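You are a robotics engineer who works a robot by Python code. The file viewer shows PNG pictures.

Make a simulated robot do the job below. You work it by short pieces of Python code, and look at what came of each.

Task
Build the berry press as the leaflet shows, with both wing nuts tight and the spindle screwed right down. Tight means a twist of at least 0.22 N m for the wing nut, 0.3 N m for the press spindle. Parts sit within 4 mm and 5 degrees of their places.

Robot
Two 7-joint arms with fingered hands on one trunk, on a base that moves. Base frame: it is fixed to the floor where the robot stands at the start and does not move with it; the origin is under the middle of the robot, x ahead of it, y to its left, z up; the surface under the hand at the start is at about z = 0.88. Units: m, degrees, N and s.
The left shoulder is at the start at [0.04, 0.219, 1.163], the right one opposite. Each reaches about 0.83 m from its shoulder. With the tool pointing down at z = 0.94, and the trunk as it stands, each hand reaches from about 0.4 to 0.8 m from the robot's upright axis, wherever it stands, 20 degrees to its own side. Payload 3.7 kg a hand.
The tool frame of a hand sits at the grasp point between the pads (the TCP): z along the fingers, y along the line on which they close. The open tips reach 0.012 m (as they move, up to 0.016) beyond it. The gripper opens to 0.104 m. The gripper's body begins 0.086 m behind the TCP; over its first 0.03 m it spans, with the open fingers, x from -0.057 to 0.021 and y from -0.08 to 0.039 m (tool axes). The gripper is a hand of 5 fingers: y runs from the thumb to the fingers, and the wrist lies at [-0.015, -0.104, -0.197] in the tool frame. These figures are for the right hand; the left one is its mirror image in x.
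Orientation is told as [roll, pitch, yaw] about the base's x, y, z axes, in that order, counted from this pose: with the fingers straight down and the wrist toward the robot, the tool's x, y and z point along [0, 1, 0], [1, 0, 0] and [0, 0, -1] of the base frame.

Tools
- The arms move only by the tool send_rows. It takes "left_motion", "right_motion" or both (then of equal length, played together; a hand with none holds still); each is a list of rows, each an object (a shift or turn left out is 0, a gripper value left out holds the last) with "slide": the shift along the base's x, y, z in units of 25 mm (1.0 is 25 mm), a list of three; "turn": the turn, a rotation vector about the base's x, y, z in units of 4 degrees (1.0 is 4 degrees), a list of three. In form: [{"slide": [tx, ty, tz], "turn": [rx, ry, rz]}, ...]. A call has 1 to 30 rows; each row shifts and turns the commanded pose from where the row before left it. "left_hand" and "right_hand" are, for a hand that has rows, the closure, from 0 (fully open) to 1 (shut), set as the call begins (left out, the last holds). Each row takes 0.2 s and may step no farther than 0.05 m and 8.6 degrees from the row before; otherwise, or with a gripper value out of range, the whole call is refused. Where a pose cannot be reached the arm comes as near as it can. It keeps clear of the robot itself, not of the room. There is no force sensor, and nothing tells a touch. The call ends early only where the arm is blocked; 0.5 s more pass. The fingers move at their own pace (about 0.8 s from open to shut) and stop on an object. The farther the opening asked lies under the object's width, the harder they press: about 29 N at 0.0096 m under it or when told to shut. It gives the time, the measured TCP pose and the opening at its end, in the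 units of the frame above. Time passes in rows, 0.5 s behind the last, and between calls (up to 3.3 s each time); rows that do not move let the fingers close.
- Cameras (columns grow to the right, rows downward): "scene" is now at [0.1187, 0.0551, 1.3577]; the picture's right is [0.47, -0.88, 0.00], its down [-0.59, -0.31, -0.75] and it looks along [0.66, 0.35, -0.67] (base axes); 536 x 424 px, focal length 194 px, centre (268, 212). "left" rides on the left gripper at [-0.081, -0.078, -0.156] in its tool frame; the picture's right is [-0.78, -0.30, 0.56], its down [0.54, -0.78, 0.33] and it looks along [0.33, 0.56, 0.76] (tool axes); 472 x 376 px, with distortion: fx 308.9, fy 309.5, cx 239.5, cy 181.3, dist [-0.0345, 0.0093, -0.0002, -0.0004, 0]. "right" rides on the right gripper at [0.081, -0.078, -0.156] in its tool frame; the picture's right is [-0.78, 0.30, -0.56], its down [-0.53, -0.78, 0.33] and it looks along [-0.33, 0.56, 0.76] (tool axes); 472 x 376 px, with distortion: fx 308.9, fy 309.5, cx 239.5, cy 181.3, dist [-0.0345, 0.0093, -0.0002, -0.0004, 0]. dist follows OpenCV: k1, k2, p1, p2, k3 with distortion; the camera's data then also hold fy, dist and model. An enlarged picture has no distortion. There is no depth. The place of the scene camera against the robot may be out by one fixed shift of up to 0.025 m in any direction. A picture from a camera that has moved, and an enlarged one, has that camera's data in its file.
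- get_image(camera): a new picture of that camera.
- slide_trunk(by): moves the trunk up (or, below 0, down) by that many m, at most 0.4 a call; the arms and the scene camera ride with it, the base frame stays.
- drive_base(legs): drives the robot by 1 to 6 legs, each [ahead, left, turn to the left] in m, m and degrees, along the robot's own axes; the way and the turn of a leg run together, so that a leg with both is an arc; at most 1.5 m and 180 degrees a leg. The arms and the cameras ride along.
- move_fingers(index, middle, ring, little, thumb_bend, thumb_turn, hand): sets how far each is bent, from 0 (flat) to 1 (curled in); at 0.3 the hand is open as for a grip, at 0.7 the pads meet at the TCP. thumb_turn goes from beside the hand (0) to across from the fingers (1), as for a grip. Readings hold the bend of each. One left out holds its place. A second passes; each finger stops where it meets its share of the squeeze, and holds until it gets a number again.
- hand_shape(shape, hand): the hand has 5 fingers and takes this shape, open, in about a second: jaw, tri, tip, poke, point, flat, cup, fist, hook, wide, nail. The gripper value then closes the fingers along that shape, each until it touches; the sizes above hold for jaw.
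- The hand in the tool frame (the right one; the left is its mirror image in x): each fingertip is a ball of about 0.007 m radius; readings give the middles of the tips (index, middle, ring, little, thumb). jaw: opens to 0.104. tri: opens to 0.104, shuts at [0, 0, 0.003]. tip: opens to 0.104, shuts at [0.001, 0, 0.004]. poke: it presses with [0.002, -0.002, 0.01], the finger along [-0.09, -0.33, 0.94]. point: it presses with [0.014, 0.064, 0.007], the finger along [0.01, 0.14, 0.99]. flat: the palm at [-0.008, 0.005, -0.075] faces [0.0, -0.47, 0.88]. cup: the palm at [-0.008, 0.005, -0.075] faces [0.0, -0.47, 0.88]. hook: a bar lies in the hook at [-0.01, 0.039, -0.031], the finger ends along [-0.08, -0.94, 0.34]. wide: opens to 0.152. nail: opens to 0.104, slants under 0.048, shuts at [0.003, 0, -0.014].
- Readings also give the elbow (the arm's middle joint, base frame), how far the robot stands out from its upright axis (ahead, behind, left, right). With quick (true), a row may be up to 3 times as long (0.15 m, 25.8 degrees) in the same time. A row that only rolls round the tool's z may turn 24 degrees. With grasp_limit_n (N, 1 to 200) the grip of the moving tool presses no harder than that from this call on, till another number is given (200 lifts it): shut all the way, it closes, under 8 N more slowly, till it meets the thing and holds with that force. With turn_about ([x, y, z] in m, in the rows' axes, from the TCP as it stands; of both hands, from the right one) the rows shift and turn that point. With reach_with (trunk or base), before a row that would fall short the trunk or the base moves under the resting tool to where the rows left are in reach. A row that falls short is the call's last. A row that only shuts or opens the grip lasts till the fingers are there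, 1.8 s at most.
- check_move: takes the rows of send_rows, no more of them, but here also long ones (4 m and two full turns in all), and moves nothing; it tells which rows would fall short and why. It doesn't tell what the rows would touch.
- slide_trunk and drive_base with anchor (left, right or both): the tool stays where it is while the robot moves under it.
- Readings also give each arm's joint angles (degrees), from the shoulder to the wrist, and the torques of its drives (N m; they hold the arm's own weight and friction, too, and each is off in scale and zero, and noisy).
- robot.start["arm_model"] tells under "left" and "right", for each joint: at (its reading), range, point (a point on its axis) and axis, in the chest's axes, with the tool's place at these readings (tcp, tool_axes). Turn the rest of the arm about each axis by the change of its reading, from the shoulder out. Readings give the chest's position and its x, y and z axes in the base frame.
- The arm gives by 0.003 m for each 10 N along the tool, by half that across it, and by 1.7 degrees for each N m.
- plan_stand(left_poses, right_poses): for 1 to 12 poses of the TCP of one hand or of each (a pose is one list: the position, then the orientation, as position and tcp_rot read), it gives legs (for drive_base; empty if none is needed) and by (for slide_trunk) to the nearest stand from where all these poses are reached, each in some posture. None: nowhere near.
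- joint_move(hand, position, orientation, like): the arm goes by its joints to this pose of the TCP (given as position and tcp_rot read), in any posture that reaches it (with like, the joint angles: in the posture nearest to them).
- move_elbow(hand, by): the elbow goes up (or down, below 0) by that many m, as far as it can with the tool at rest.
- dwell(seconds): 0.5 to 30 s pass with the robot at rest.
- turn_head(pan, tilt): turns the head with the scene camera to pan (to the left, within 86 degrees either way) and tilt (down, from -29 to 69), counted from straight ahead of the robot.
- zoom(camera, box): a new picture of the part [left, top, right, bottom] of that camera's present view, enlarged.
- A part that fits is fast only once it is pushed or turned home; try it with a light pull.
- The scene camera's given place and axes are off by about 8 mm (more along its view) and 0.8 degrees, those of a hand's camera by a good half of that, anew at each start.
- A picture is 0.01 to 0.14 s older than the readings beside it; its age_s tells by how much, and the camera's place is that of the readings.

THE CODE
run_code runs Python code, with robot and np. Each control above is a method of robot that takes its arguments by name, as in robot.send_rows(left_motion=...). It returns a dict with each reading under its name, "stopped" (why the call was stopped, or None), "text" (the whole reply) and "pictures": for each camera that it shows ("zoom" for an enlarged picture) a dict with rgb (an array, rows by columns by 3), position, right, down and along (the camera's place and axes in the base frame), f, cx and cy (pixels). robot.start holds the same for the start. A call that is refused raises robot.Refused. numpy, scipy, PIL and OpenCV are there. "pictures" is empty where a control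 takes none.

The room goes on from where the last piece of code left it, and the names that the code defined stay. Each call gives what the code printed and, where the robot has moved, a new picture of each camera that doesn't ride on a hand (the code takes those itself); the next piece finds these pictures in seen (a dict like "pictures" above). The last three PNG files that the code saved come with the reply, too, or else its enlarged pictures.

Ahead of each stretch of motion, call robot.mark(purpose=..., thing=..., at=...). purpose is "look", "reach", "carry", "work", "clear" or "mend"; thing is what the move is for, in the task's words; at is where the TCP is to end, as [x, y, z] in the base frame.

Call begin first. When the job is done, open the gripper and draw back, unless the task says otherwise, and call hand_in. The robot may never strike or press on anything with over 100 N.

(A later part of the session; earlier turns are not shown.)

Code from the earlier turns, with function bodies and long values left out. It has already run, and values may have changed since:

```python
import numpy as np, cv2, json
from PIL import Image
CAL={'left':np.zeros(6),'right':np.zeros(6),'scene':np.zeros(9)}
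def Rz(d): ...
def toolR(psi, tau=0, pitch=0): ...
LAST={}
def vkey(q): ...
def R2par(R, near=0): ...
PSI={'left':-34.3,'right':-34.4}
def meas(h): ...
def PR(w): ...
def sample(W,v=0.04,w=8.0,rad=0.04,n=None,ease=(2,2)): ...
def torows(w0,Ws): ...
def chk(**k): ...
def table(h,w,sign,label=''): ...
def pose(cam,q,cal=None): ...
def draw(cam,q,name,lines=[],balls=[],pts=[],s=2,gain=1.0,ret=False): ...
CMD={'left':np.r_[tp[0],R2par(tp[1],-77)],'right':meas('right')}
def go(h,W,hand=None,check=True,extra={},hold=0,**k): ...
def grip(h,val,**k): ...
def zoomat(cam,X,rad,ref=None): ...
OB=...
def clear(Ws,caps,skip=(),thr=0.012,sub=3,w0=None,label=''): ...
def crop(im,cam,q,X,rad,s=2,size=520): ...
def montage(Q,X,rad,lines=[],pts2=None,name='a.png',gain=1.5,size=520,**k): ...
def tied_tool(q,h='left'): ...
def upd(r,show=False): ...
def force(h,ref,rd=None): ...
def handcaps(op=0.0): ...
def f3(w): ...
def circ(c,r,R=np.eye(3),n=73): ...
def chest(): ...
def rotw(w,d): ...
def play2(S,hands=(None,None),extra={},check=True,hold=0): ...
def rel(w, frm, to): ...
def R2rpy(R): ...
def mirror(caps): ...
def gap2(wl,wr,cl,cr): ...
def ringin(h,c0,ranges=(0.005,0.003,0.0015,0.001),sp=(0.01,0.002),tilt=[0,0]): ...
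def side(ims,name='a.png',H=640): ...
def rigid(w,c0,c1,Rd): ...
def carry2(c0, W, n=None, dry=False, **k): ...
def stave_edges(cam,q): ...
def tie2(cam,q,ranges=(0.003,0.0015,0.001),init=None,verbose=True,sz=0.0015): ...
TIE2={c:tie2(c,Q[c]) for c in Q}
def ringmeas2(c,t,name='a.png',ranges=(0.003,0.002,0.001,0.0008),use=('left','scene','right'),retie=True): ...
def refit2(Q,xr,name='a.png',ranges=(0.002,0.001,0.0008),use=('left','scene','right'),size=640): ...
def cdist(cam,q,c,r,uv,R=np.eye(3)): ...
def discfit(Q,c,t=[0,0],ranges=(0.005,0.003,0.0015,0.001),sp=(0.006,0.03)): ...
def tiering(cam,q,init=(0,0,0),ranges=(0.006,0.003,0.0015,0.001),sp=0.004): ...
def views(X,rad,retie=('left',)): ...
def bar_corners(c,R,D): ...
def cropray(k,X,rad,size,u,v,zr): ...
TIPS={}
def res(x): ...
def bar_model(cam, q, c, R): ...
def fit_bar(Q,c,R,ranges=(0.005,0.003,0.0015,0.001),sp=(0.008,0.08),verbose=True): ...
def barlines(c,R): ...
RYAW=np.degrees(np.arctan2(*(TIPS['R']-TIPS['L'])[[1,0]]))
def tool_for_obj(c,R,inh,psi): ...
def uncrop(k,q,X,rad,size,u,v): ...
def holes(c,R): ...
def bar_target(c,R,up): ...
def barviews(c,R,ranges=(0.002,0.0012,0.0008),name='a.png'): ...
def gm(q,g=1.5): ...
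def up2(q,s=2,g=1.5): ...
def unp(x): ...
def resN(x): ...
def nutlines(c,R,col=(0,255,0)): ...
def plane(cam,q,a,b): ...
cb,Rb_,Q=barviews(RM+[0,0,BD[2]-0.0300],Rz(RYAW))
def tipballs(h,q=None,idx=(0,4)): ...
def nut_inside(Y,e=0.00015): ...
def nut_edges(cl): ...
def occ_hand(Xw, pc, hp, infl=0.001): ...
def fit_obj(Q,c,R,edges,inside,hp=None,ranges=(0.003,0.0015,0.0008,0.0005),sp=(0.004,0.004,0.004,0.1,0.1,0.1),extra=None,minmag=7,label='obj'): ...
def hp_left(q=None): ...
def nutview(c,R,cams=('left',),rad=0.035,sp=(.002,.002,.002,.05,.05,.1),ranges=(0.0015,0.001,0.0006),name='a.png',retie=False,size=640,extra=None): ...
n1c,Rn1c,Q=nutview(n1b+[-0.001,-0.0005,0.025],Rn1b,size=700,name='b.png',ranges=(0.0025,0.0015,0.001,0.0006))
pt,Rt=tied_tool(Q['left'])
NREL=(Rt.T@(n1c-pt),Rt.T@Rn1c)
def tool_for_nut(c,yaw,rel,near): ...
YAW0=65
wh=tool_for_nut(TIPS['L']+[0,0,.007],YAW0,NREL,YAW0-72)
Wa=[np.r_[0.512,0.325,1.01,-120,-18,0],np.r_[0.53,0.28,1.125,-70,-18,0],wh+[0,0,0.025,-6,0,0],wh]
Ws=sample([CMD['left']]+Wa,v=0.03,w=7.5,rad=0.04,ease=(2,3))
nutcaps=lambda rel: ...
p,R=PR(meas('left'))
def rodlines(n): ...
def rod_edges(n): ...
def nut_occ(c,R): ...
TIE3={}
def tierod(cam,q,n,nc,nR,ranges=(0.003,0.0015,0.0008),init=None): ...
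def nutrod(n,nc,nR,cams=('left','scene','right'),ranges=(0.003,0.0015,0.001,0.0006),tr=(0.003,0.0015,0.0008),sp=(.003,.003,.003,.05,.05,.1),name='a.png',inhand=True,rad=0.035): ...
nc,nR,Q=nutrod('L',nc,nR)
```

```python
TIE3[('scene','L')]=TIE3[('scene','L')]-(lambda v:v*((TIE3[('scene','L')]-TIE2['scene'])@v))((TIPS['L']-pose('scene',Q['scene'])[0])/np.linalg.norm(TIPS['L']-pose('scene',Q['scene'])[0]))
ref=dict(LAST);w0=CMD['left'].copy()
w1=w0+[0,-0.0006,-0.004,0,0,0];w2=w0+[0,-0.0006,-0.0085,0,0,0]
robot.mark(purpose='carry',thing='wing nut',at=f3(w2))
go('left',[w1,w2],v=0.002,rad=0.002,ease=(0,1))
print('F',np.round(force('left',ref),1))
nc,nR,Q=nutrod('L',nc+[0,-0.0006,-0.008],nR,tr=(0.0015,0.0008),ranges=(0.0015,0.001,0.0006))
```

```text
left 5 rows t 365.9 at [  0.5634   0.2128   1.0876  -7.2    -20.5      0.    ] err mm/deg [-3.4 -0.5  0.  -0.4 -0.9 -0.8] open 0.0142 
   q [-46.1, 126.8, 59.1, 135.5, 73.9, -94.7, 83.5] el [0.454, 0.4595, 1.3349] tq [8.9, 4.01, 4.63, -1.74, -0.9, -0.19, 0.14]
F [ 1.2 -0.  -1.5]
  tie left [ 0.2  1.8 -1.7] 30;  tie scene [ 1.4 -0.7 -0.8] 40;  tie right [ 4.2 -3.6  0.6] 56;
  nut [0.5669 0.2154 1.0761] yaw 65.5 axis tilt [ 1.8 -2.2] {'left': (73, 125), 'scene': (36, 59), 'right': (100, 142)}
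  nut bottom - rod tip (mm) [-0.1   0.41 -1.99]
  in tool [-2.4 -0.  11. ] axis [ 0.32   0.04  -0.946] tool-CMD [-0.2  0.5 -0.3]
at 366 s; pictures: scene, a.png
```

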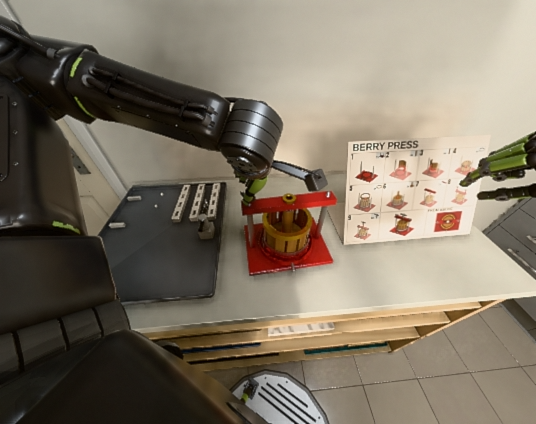

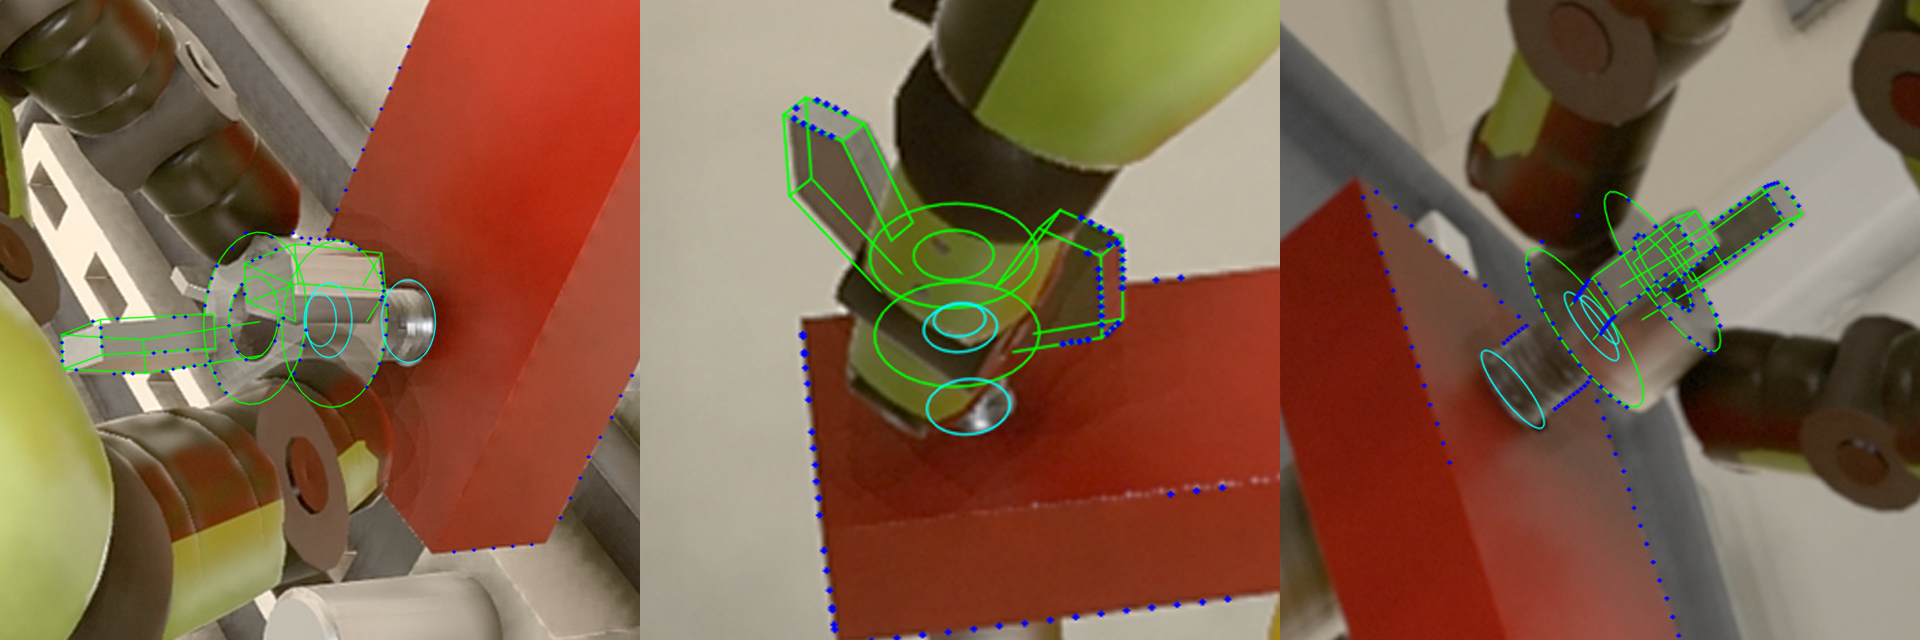

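```python
w0=CMD['left'].copy();w2=w0+[0,-0.0002,-0.0025,0,0,0]
robot.mark(purpose='work',thing='wing nut',at=f3(w2))
go('left',[w2],v=0.001,ease=(0,0))
print('F',np.round(force('left',ref),1),LAST['left_fingertips'])
nc,nR,Q=nutrod('L',nc+[0,0,-0.001],nR,tr=(0.0015,0.0008),ranges=(0.002,0.0015,0.001,0.0006))
```

```text
left 3 rows t 366.9 at [  0.564    0.2115   1.0846  -7.0624 -20.6      0.1068] err mm/deg [-2.8 -1.6 -0.5 -0.3 -1.  -0.7] open 0.0142 
   q [-46.4, 126.9, 58.9, 135.6, 73.6, -94.5, 83.8] el [0.4576, 0.4596, 1.333] tq [9.51, 4.62, 5.03, -1.51, -0.78, -0.28, 0.04]
F [-0.7  0.   0.8] [[0.0006, 0.014, 0.0037], [0.0086, -0.0032, -0.0543], [0.024, -0.0061, -0.0618], [0.0362, -0.0067, -0.0682], [0.0001, -0.0141, 0.0033]]
  tie left [ 0.4  0.4 -2.9] 6;  tie scene [ 1.9 -0.6 -1.3] 40;  tie right [ 4.1 -3.6  0.7] 47;
  nut [0.5668 0.2144 1.0694] yaw 64.8 axis tilt [ 0.6 -0.5] {'left': (126, 141), 'scene': (10, 32), 'right': (46, 96)}
  nut bottom - rod tip (mm) [-0.22 -0.59 -8.69]
  in tool [-2.   0.6 12. ] axis [ 0.342  0.015 -0.94 ] tool-CMD [-1.  -1.  -3.7]
at 367 s; pictures: scene, a.png
```

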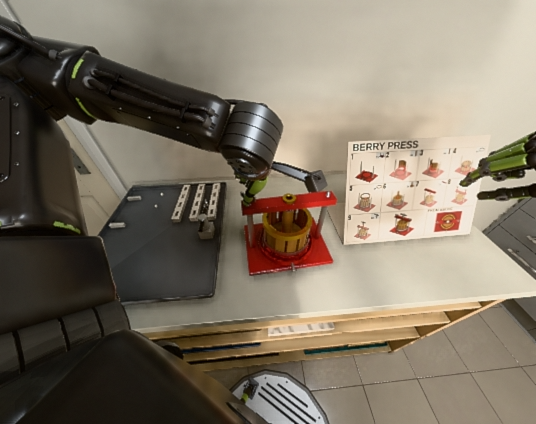

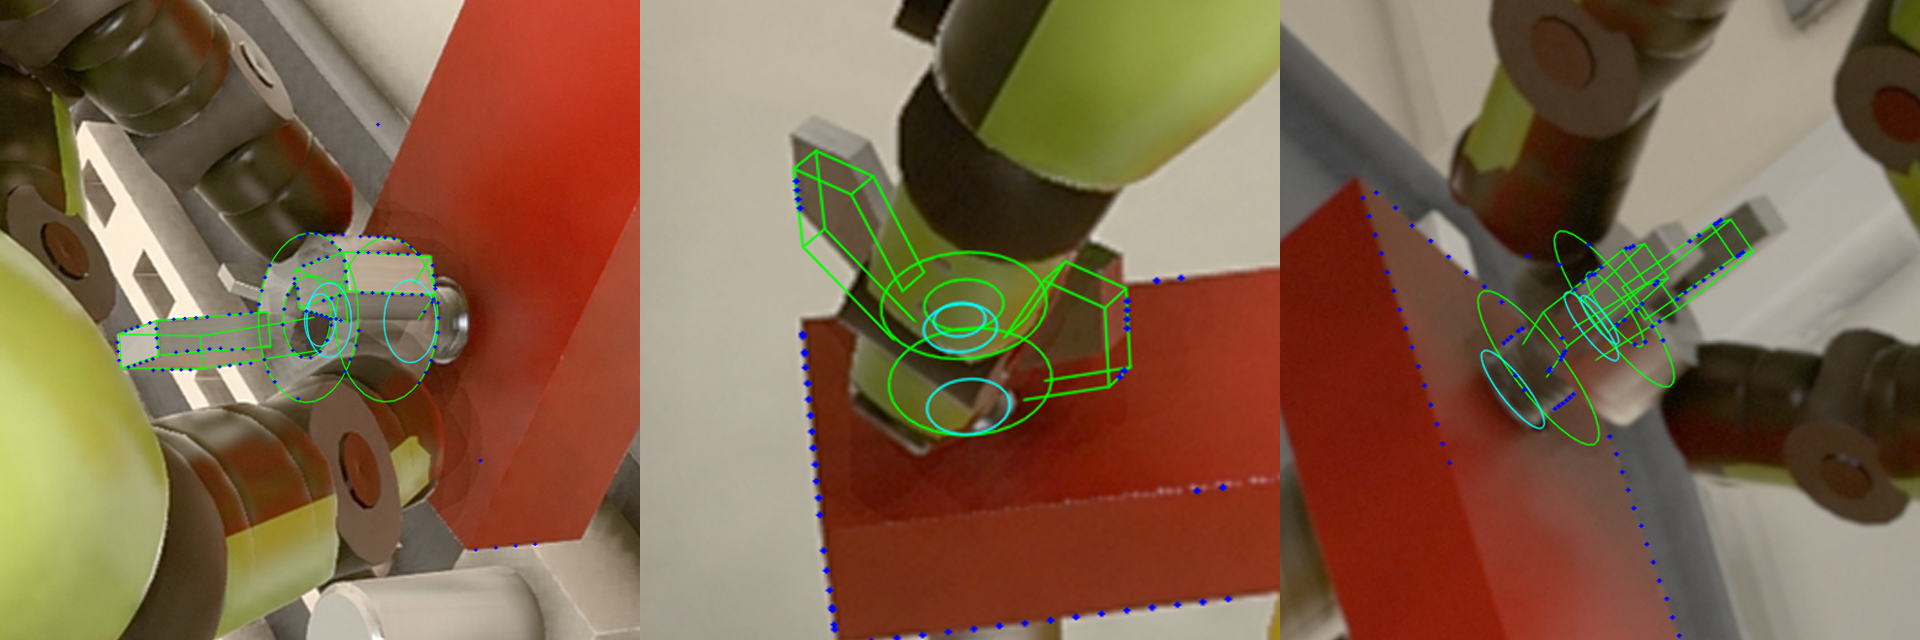

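```python
w0=CMD['left'].copy();w2=w0+[0,0,-0.003,0,0,0]
robot.mark(purpose='work',thing='wing nut',at=f3(w2))
go('left',[w2],v=0.001,ease=(0,0))
print('F',np.round(force('left',ref),1),LAST['left_fingertips'])
def nutside(n,nc,nR,cams=('scene','right'),ranges=(0.002,0.0012,0.0008,0.0005),sp=(.001,.001,.003,.03,.03,.1),name='a.png',rad=0.035,hand=True):
    Q={k:zoomat(k,TIPS[n],0.04) for k in cams}
    for k in cams: CAL[vkey(Q[k])]=np.r_[TIE3.get((k,n),TIE2[k]),0,0,0]
    nc,nR,P2=fit_obj(Q,nc,nR,nut_edges,nut_inside,hp_left() if hand else None,ranges=ranges,sp=sp,label='nut')
    print('  nut bottom - rod tip (mm)',np.round((nc-TIPS[n])*1e3,2))
    Q2=dict(Q);Q2['left']=zoomat('left',TIPS[n],0.04)
    montage(Q2,TIPS[n],rad,lines=nutlines(nc,nR)+rodlines(n),pts2=P2,size=640,name=name);return nc,nR,Q2
nc,nR,Q=nutside('L',TIPS['L']+[0,0,-0.0065],Rz(65))
```

```text
left 4 rows t 368.0 at [  0.5648   0.2126   1.0805  -7.1252 -20.4999   0.2135] err mm/deg [-2.  -0.5 -1.6 -0.4 -0.9 -0.6] open 0.014 
   q [-44.3, 127.9, 55.4, 136.0, 73.5, -92.3, 85.0] el [0.4533, 0.4571, 1.3443] tq [9.31, 4.01, 4.81, -1.74, -0.92, -0.48, 0.06]
F [0.6 1.  0.2] [[0.0006, 0.014, 0.0037], [0.0086, -0.0032, -0.0543], [0.024, -0.0061, -0.0618], [0.0362, -0.0067, -0.0682], [0.0001, -0.0141, 0.0033]]
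  nut [0.5667 0.2144 1.0702] yaw 63.4 axis tilt [0.2 0.1] {'scene': (44, 55), 'right': (107, 137)}
  nut bottom - rod tip (mm) [-0.25 -0.6  -7.91]
at 368 s; pictures: scene, a.png
```

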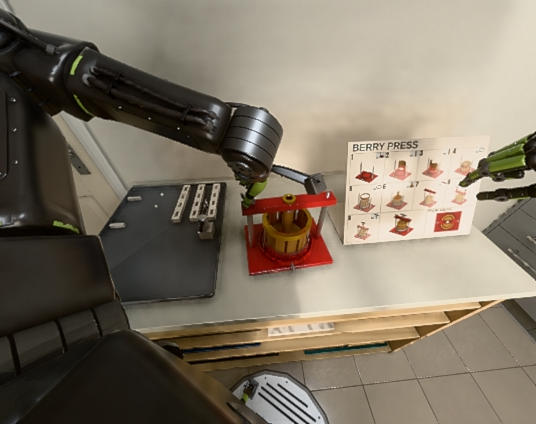

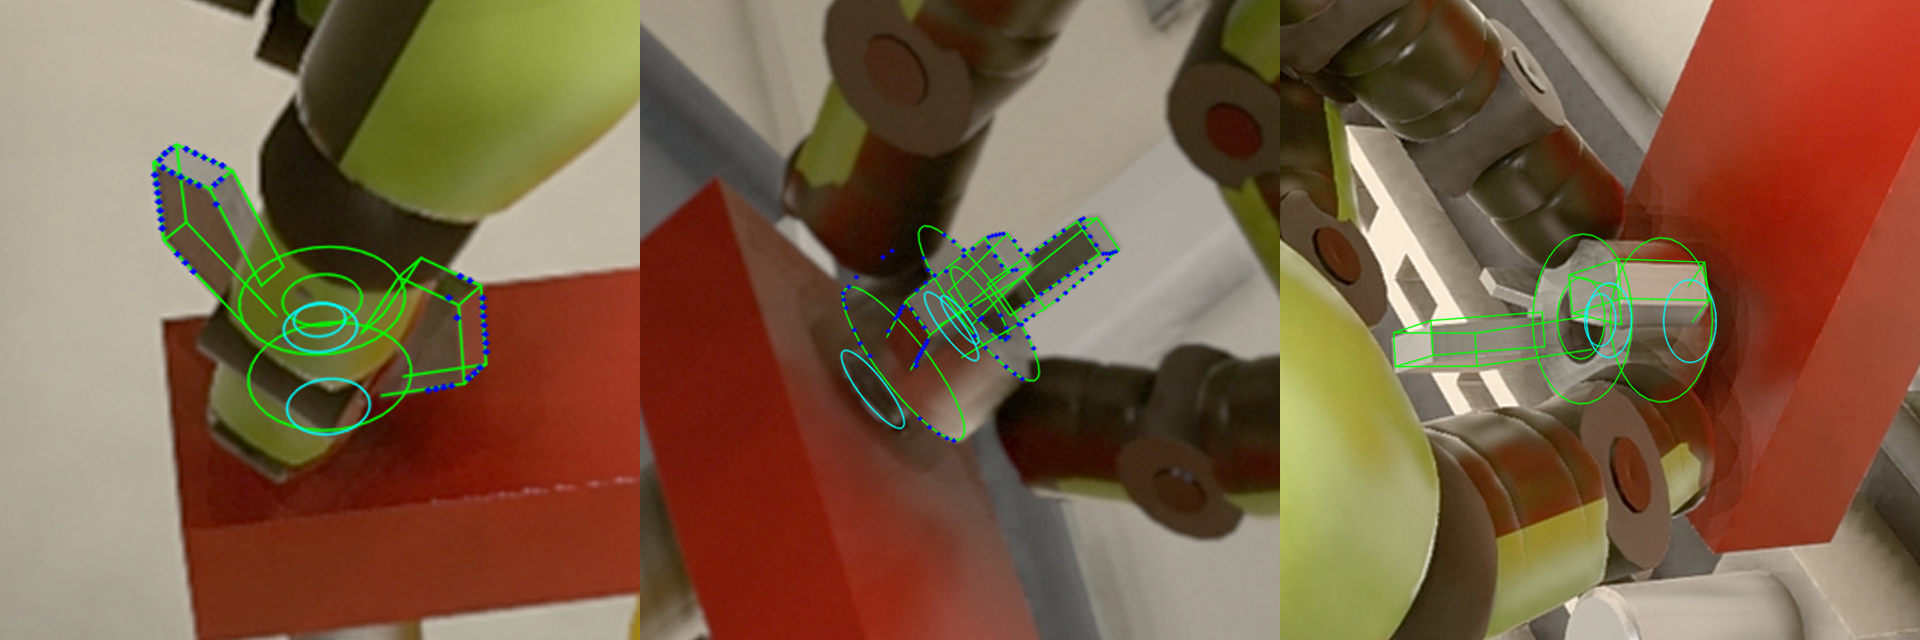

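```python
w0=CMD['left'].copy();w2=w0+[0,0.0004,-0.0025,0,0,0]
robot.mark(purpose='work',thing='wing nut',at=f3(w2))
go('left',[w2],v=0.001,ease=(0,0))
print('F',np.round(force('left',ref),1),LAST['left_fingertips'])
nc,nR,Q=nutside('L',nc+[0,0,-0.0015],nR)
```

```text
left 3 rows t 369.0 at [  0.5644   0.2134   1.0806  -6.8878 -20.4997   0.3203] err mm/deg [-2.4 -0.1  1.  -0.1 -0.9 -0.5] open 0.0137 
   q [-44.4, 127.9, 55.3, 136.1, 73.2, -92.3, 85.3] el [0.4518, 0.4561, 1.3443] tq [8.32, 4.94, 3.65, -1.71, -0.35, -0.21, 0.0]
F [-0.1  0.9 -3.5] [[-0.001, 0.0145, 0.0044], [0.0086, -0.0032, -0.0543], [0.024, -0.0061, -0.0618], [0.0362, -0.0067, -0.0682], [0.0001, -0.0141, 0.0033]]
  nut [0.5667 0.2143 1.0703] yaw 63.5 axis tilt [ 0.1 -0.1] {'scene': (40, 54), 'right': (107, 137)}
  nut bottom - rod tip (mm) [-0.27 -0.66 -7.82]
at 369 s; pictures: scene, a.png
```

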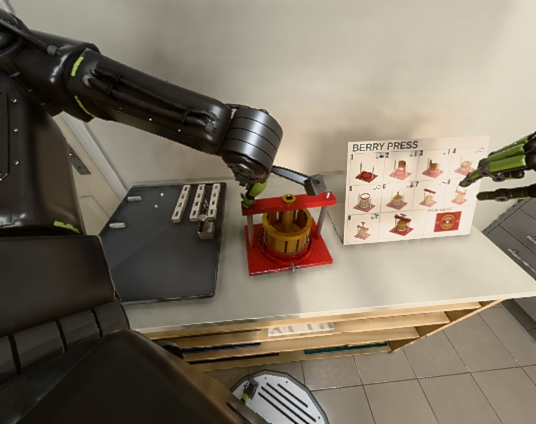

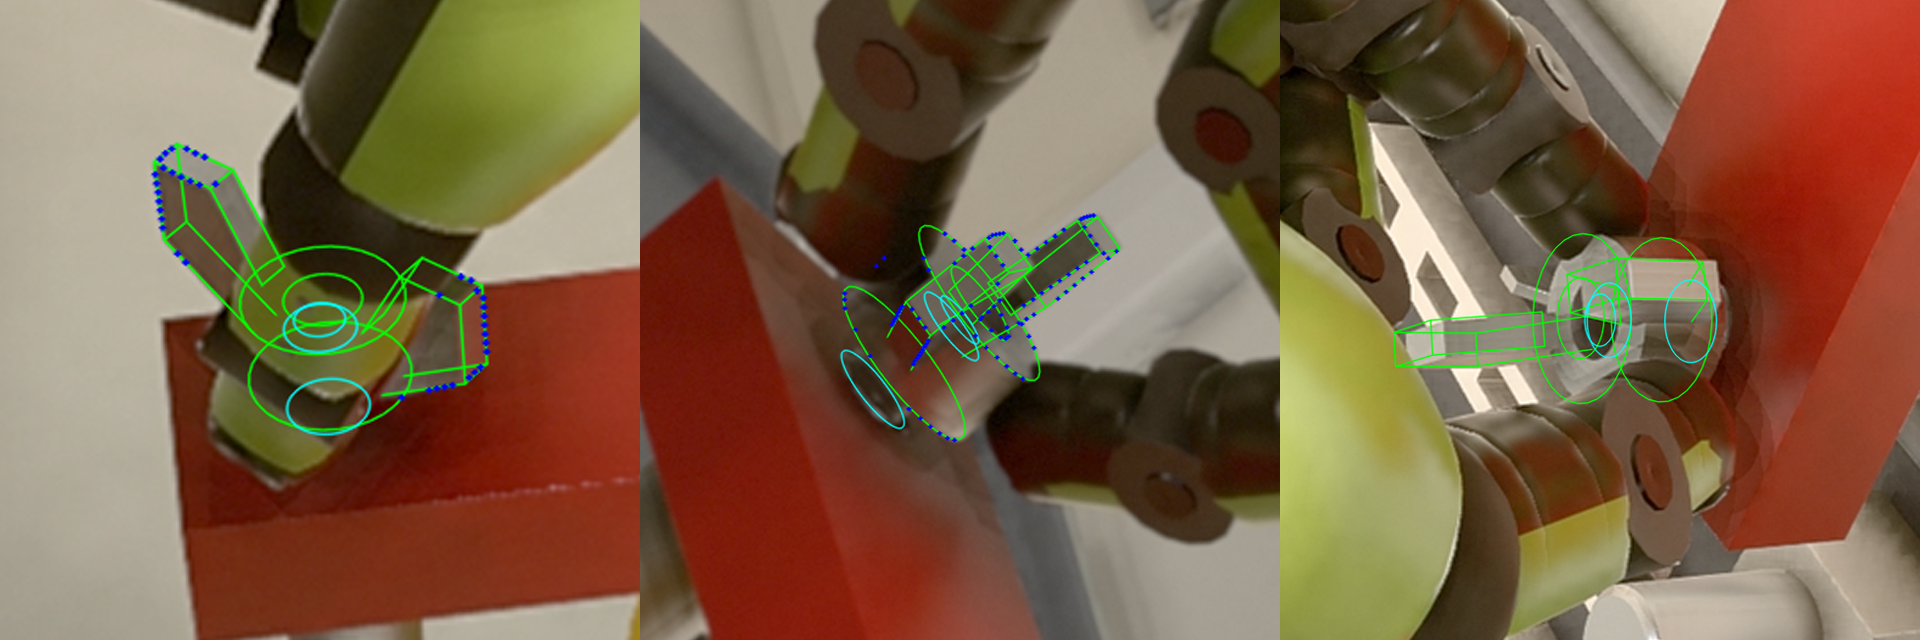

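```python
def twist(w0,ax,ang,dz=0,step=7.5,dxy=(0,0),ease=(1,1)):
    # poses that turn w0 about the vertical through ax by ang (deg, negative = clockwise)
    n=1
    prof=lambda n:np.minimum(1,np.minimum((np.arange(n)+1)/(ease[0]+1),(n-np.arange(n))/(ease[1]+1)))
    while prof(n).sum()*step<abs(ang): n+=1
    s=np.cumsum(prof(n));s/=s[-1];ax=np.r_[ax[:2],0]
    return np.array([np.r_[ax+Rz(ang*t)@(w0[:3]-ax)+np.r_[dxy,dz]*t,w0[3]+ang*t,w0[4],w0[5]] for t in s])
def play(h,Ws,hand=None,extra={},check=True):
    rows=torows(CMD[h],Ws)
    if check:
        t=chk(**{h+'_motion':rows[:30]})
        if not t.startswith('every row'): print(t); raise RuntimeError('not in reach')
    for i in range(0,len(rows),30):
        a={h+'_motion':rows[i:i+30]};a.update(extra)
        if hand is not None: a[h+'_hand']=float(hand)
        r=upd(robot.send_rows(**a));CMD[h]=np.array(Ws[min(i+29,len(Ws)-1)]).copy();PSI[h]=CMD[h][3]
        if r.get('stopped'): print(r['text']);break
    m=meas(h);print(h,len(rows),'rows t',LAST['clock'],'at',np.round(m,4),'err',np.round((m-CMD[h])*[1e3,1e3,1e3,1,1,1],1),'open',LAST[h+'_opening'],'\n   q',LAST[h+'_joint angles'],'tq',LAST[h+'_joint torques'],'\n   tips',LAST[h+'_fingertips'][0],LAST[h+'_fingertips'][4],'chest',LAST['chest position']);return r
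p,R=PR(CMD['left']);AX=p+R@NREL[0];print(AX)
Ws=twist(CMD['left'],AX,-90,dz=0.0)
robot.mark(purpose='work',thing='wing nut',at=f3(Ws[-1]))
play('left',Ws)
nc,nR,Q=nutside('L',nc+[0,0,-0.0004],Rz(63.5-90),sp=(.001,.001,.003,.03,.03,.3))
```

```text
[0.567  0.2146 1.0686]
left 13 rows t 372.0 at [  0.5623   0.2135   1.079  -96.8769 -20.3988   0.6401] err [-3.6 -1.3 -0.6 -0.1 -0.8 -0.1] open 0.0131 
   q [-35.3, 93.4, 48.4, 127.2, 108.4, -57.4, -43.6] tq [5.07, 8.57, 5.29, -1.4, -0.04, 1.01, -0.09] 
   tips [-0.0016, 0.0127, 0.005] [-0.0005, -0.0145, 0.0027] chest [0.106, 0.1026, 1.2018]
  nut [0.5662 0.2143 1.0704] yaw -19.9 axis tilt [ 0.5 -0. ] {'scene': (79, 92), 'right': (41, 63)}
  nut bottom - rod tip (mm) [-0.8  -0.69 -7.78]
at 372 s; pictures: scene, a.png
```

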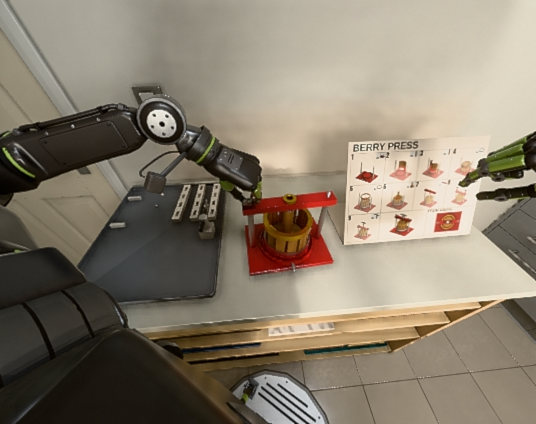

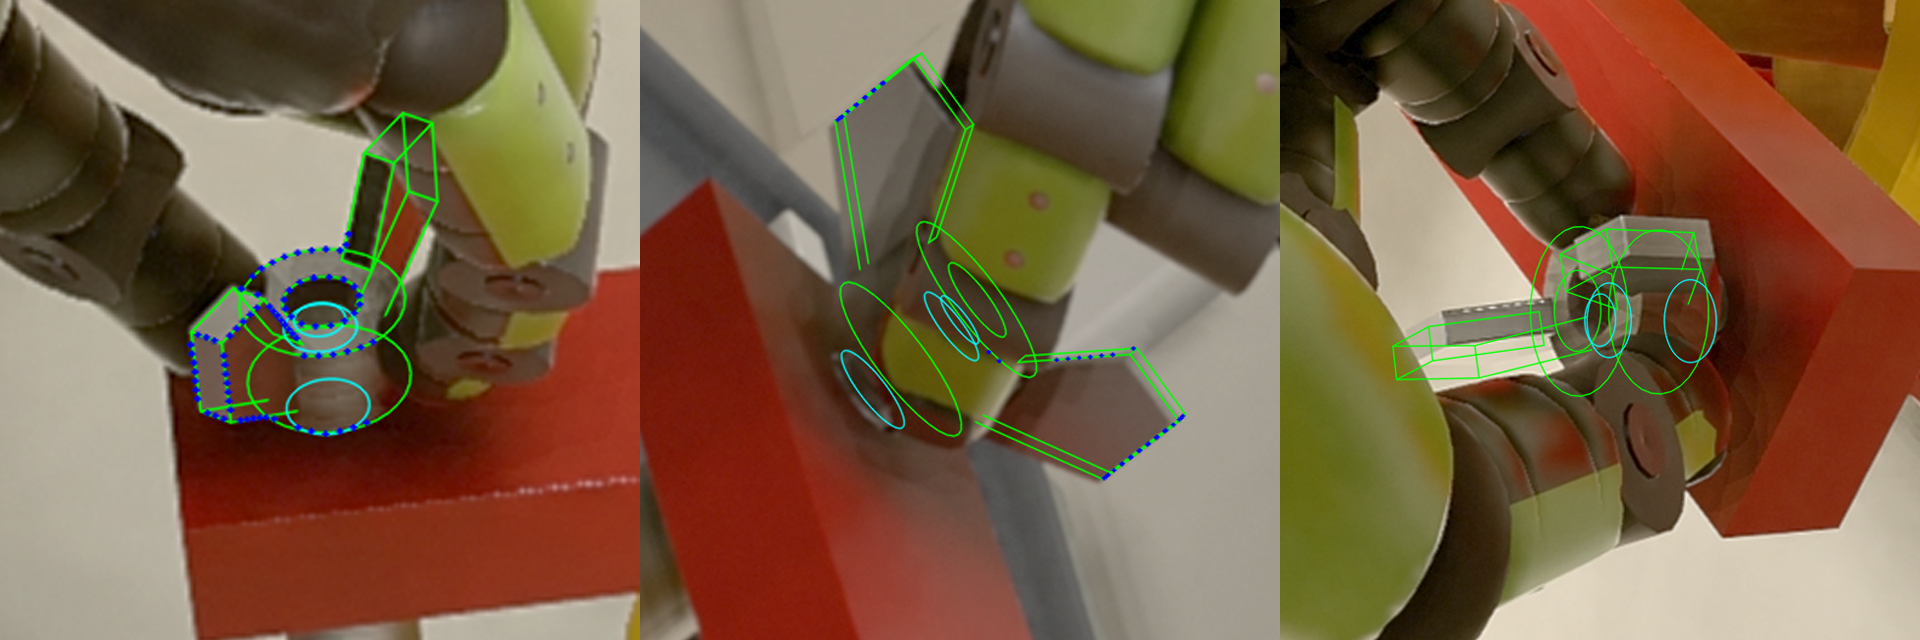

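```python
Ws=twist(CMD['left'],AX,-85,dz=0.0)
robot.mark(purpose='work',thing='wing nut',at=f3(Ws[-1]))
play('left',Ws)
nc,nR,Q=nutside('L',np.r_[0.5667,0.2144,1.0695],Rz(-20-85),sp=(.001,.001,.003,.01,.01,.3))
```

```text
left 13 rows t 375.0 at [   0.5649    0.2149    1.0785 -181.8733  -20.6988    0.6414] err [-2.2 -0.8 -1.1 -0.1 -1.1 -0.1] open 0.014 
   q [-55.0, 122.0, 53.2, 91.8, 147.5, -97.4, -139.8] tq [10.5, 6.02, 5.82, -1.11, 1.1, -0.14, 0.01] 
   tips [-0.0011, 0.0139, 0.0042] [-0.0002, -0.0127, 0.0025] chest [0.1067, 0.1026, 1.2022]
  nut [0.567  0.2155 1.0685] yaw -106.3 axis tilt [-0.3 -0.1] {'scene': (44, 89), 'right': (109, 156)}
  nut bottom - rod tip (mm) [-0.03  0.52 -9.62]
at 375 s; pictures: scene, a.png
```

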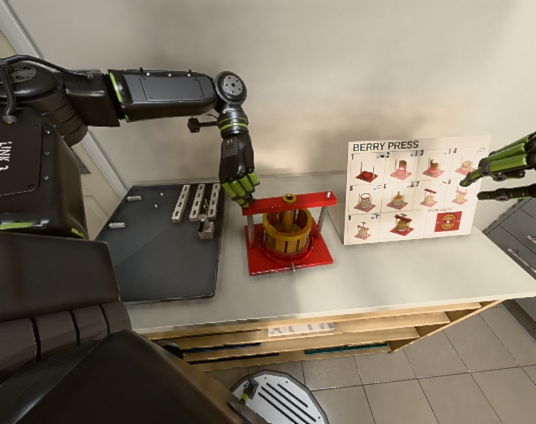

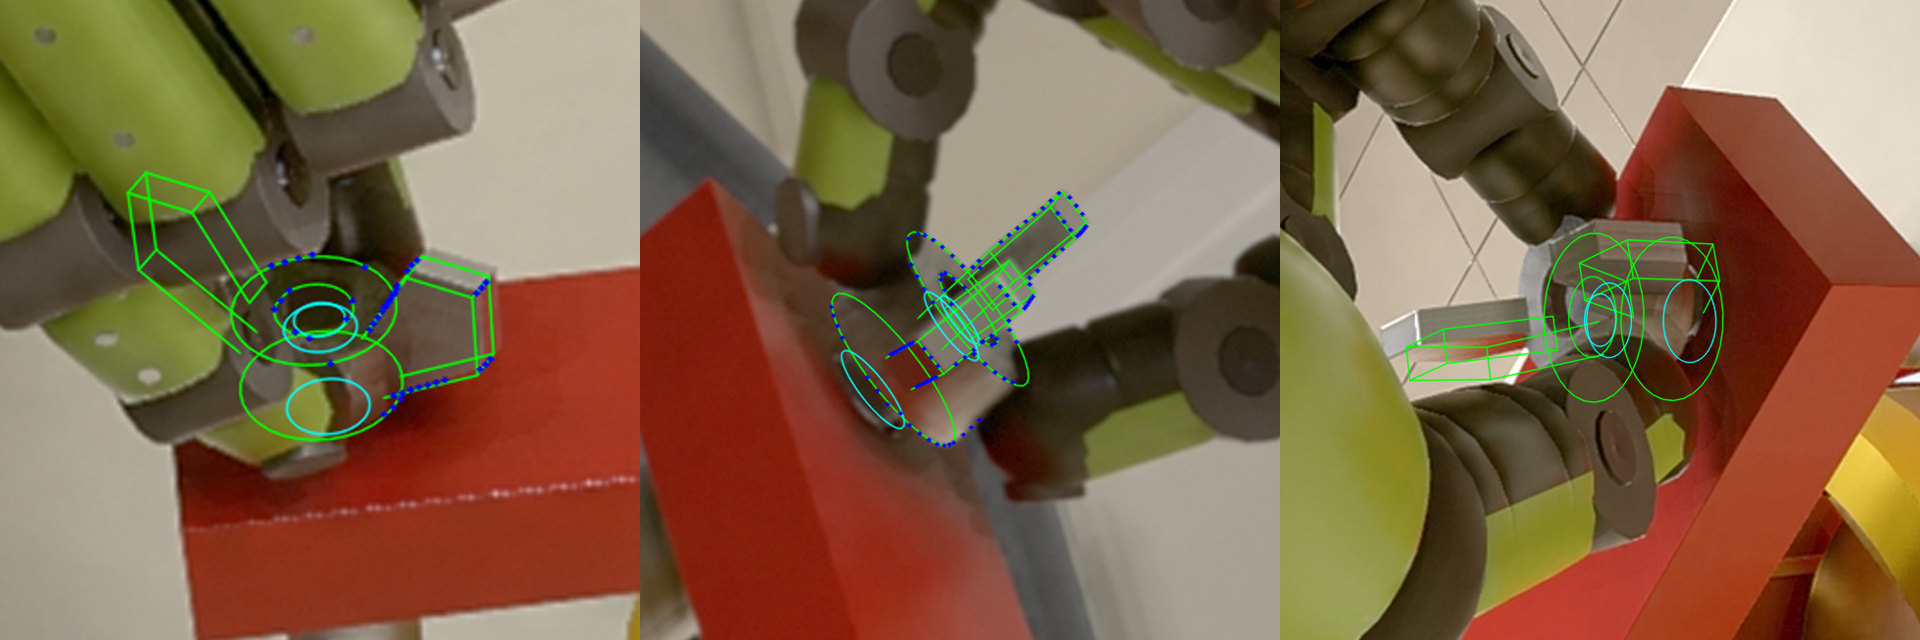

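```python
def tierod(cam,q,n,nc,nR,ranges=(0.003,0.0015,0.0008),init=None):
    d0=np.array(TIE3.get((cam,n),TIE2[cam]) if init is None else init);CAL[vkey(q)]=np.r_[d0,0,0,0];e,i=rod_edges(n)
    p,R=tied_tool(q) if cam=='left' else PR(meas('left'))
    import io,contextlib
    with contextlib.redirect_stdout(io.StringIO()):
        c,R,P2=fit_obj({cam:q},TIPS[n].copy(),Rz(RYAW),e,i,[(p,R,handcaps(LAST['left_opening']/2))],ranges=ranges,sp=(.002,.002,.002,.002,.002,.002),extra=nut_occ(nc,nR) if nc is not None else None)
    dd=TIPS[n]-c
    if cam!='left':
        v=TIPS[n]-pose(cam,q)[0];v/=np.linalg.norm(v);dd-=v*(dd@v)
    d=d0+dd;CAL[vkey(q)]=np.r_[d,0,0,0]
    if cam!='left': TIE3[(cam,n)]=d
    print('  tie',cam,np.round(d*1e3,1),len(P2[cam]),end=';');return P2[cam]
def nutside(n,nc,nR,cams=('scene','right'),ranges=(0.002,0.0012,0.0008,0.0005),sp=(.0004,.0004,.003,.008,.008,.3),name='a.png',rad=0.035,hand=True,tie=True):
    Q={k:zoomat(k,TIPS[n],0.04) for k in cams};PT={}
    for k in cams:
        if tie: PT[k]=tierod(k,Q[k],n,nc,nR,ranges=(0.002,0.001,0.0007))
        else: CAL[vkey(Q[k])]=np.r_[TIE3.get((k,n),TIE2[k]),0,0,0];PT[k]=[]
    print()
    nc,nR,P2=fit_obj(Q,np.r_[TIPS[n][:2],nc[2]],Rz(np.degrees(np.arctan2(nR[1,0],nR[0,0]))),nut_edges,nut_inside,hp_left() if hand else None,ranges=ranges,sp=sp,label='nut')
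    print('  nut bottom - rod tip (mm)',np.round((nc-TIPS[n])*1e3,2))
    montage(Q,TIPS[n],rad,lines=nutlines(nc,nR)+rodlines(n),pts2={k:PT[k]+P2.get(k,[]) for k in cams},size=640,name='_m.png')
    im=np.array(Image.open('_m.png'));ql=zoomat('left',TIPS[n],0.04)
    Image.fromarray(np.hstack([im,crop(draw('left',ql,None,gain=1.5,ret=True),'left',ql,TIPS[n],rad,size=640)])).save(name);import os;os.remove('_m.png');return nc,nR,Q
nc,nR,Q=nutside('L',nc,nR)
Image.fromarray(np.hstack([up2(zoomat('right',TIPS['L']-[0,0,.008],0.02),2,2.0),up2(zoomat('left',TIPS['L']-[0,0,.008],0.02),2,1.6)])).save('b.png')
```

```text
tie scene [ 1.9 -0.6 -1.4] 35;  tie right [ 4.  -3.3  1.5] 28;
  nut [0.5664 0.2147 1.0698] yaw -106.3 axis tilt [-0.2 -0.1] {'scene': (65, 94), 'right': (113, 154)}
  nut bottom - rod tip (mm) [-0.61 -0.32 -8.37]
at 375 s; pictures: a.png, b.png
```

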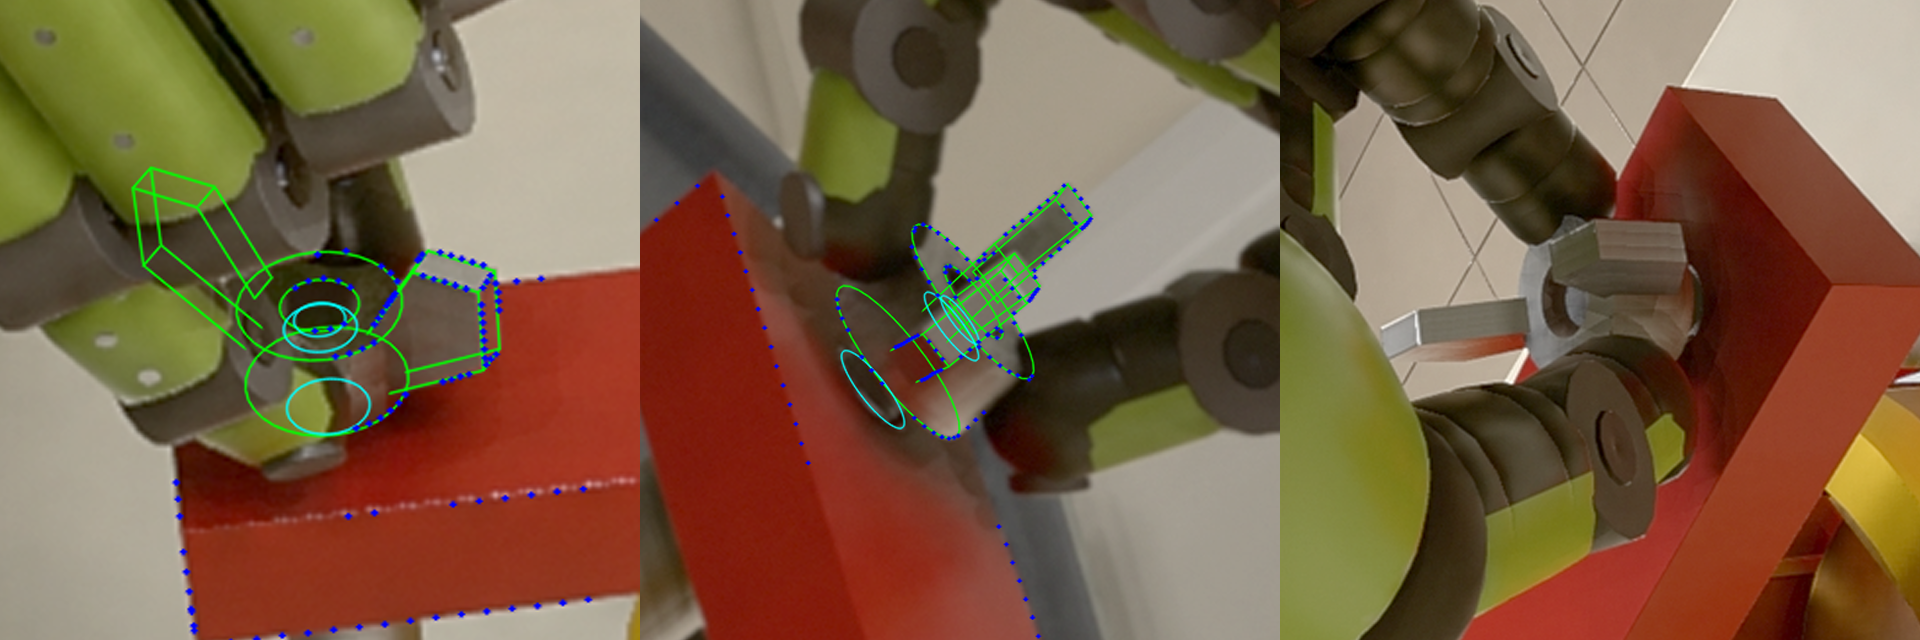

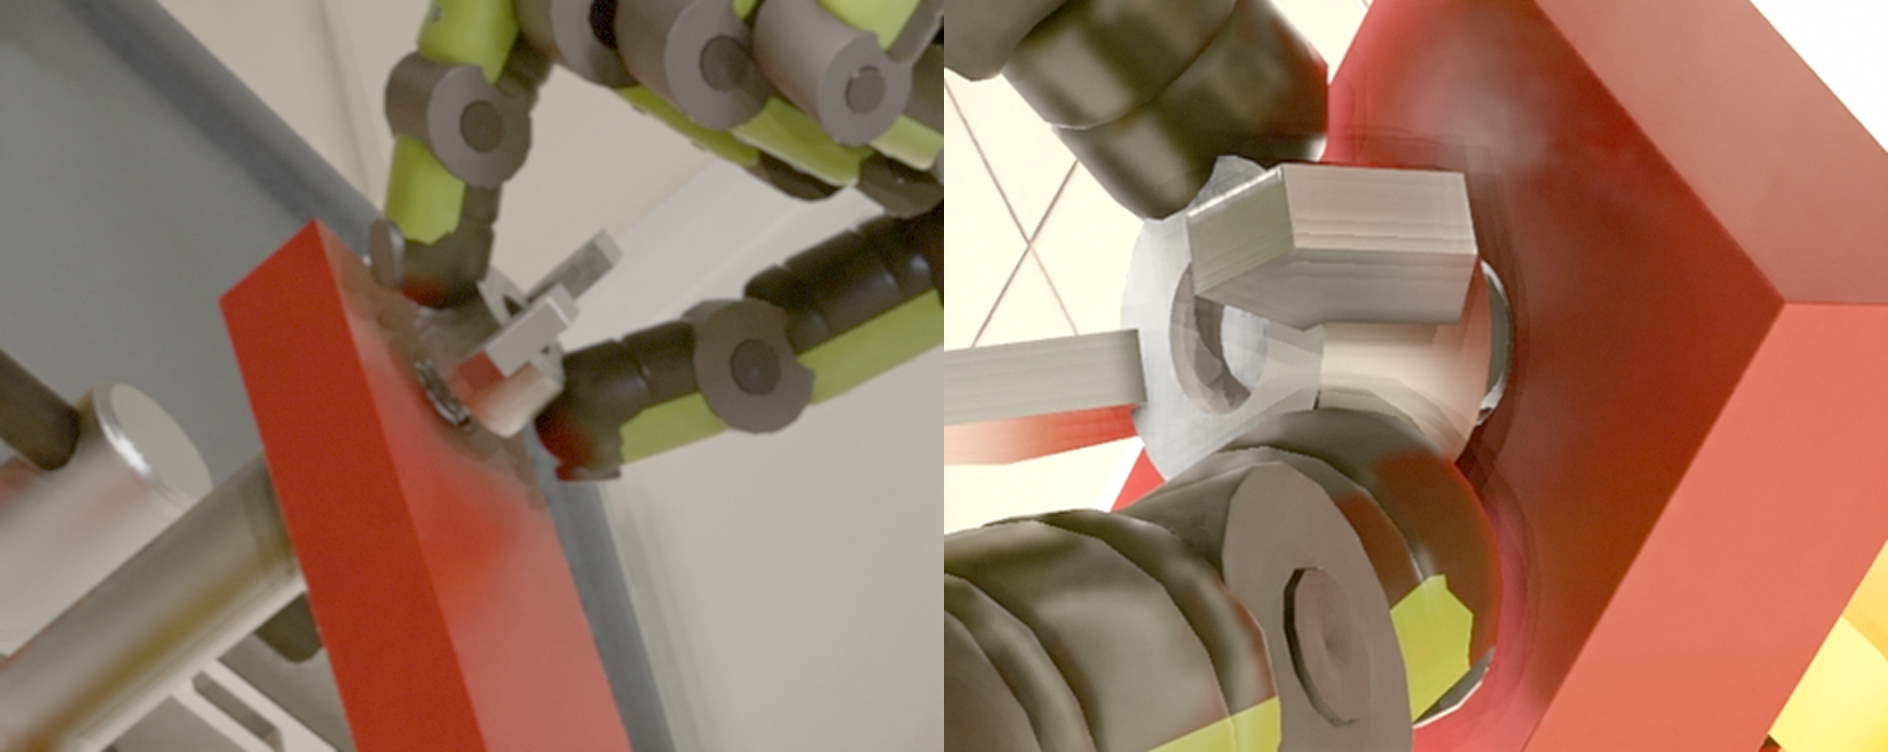

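```python
robot.mark(purpose='work',thing='wing nut',at=f3(CMD['left']))
grip('left',0.42)
IT=np.array(LAST['left_fingertips'][0]);print(IT)
nc,nR,Q=nutside('L',nc,nR)
def fingerpose(ax,phi,rho,z,psi,tau,it,pitch=0):
    X=np.r_[ax[0]+rho*np.cos(np.radians(phi)),ax[1]+rho*np.sin(np.radians(phi)),z];return np.r_[X-toolR(psi,tau,pitch)@it,psi,tau,pitch]
```

```text
t 376.7 open 0.0614 tips [[-0.0005, 0.0368, 0.0042], [0.0083, -0.0037, -0.0472], [0.0259, -0.0067, -0.0549], [0.0364, -0.0071, -0.0612], [0.0, -0.0391, 0.0021]] err [-3.4 -1.  -1.4 -0.2 -0.8 -0.1]
[-0.0005  0.0368  0.0042]
  tie scene [ 1.8 -0.3 -1.4] 25;  tie right [ 2.7 -3.   1.2] 36;
  nut [0.5665 0.2147 1.0697] yaw -106.3 axis tilt [-0.1  0. ] {'scene': (93, 111), 'right': (119, 162)}
  nut bottom - rod tip (mm) [-0.45 -0.27 -8.44]
at 377 s; pictures: scene, a.png
```

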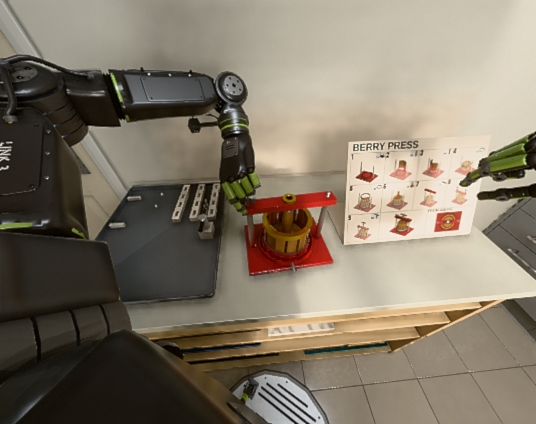

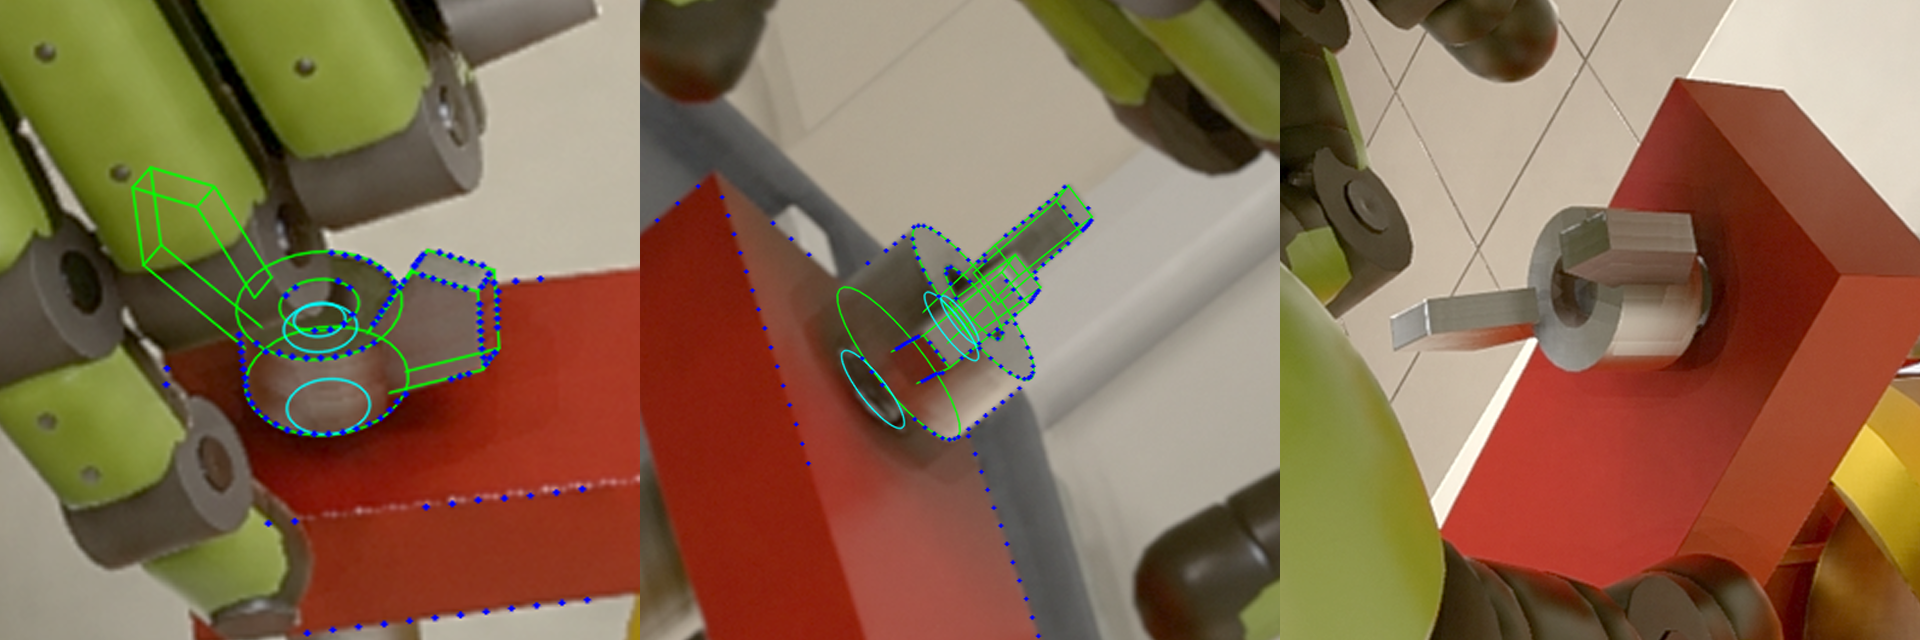

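```python
def crank(ax,ph0,ph1,z0,z1,psi0,psi1,tau0,tau1,it,rho=0.0185,step=24,ease=(0,2)):
    n=1;prof=lambda n:np.minimum(1,np.minimum((np.arange(n)+1)/(ease[0]+1),(n-np.arange(n))/(ease[1]+1)))
    while prof(n).sum()*step<abs(ph1-ph0): n+=1
    s=np.cumsum(prof(n));s/=s[-1]
    return np.array([fingerpose(ax,ph0+(ph1-ph0)*t,rho,z0+(z1-z0)*t,psi0+(psi1-psi0)*t,tau0+(tau1-tau0)*t,it) for t in s])
zf=nc[2]+0.0009+0.016
pre=[fingerpose(AX,174,0.031,zf-0.006,-180,-17,IT),fingerpose(AX,163,0.023,zf-0.001,-177,-13,IT),fingerpose(AX,143,0.0188,zf,-174,-9,IT),fingerpose(AX,122,0.0185,zf,-171,-6,IT)]
Ws=np.vstack([pre,crank(AX,122,103-360,zf,zf-0.00125,-171,-120,-6,0,IT)])
clear(Ws,handcaps(0.03),w0=CMD['left'],thr=0.012,label='crank')
robot.mark(purpose='work',thing='wing nut',at=f3(Ws[-1]))
play('left',Ws)
nc,nR,Q=nutside('L',nc-[0,0,0.00125],nR,ranges=(0.003,0.002,0.0012,0.0008,0.0005))
```

```text
crank near (mm,row,part): {'rodL': (8.2, 9.7, 2.0), 'bar': (11.1, 1.3, 2.0)}
left 21 rows t 381.4 at [   0.5794    0.2636    1.0882 -120.3021   -0.6      -0.2   ] err [-2.3 -0.6 -1.3 -0.3 -0.6 -0.2] open 0.0594 
   q [-37.1, 110.4, 39.5, 98.0, 142.3, -80.9, -81.7] tq [9.58, 8.42, 5.92, -1.9, 0.4, 0.39, 0.02] 
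   tips [-0.0015, 0.0355, 0.004] [-0.0004, -0.0378, 0.0032] chest [0.1053, 0.1018, 1.2009]
  tie scene [ 1.9 -0.6 -1.4] 43;  tie right [ 2.8 -3.   1.2] 36;
  nut [0.5664 0.2144 1.0685] yaw -102.7 axis tilt [0.1 0.4] {'scene': (125, 140), 'right': (103, 157)}
  nut bottom - rod tip (mm) [-0.55 -0.62 -9.66]
at 382 s; pictures: scene, a.png
```

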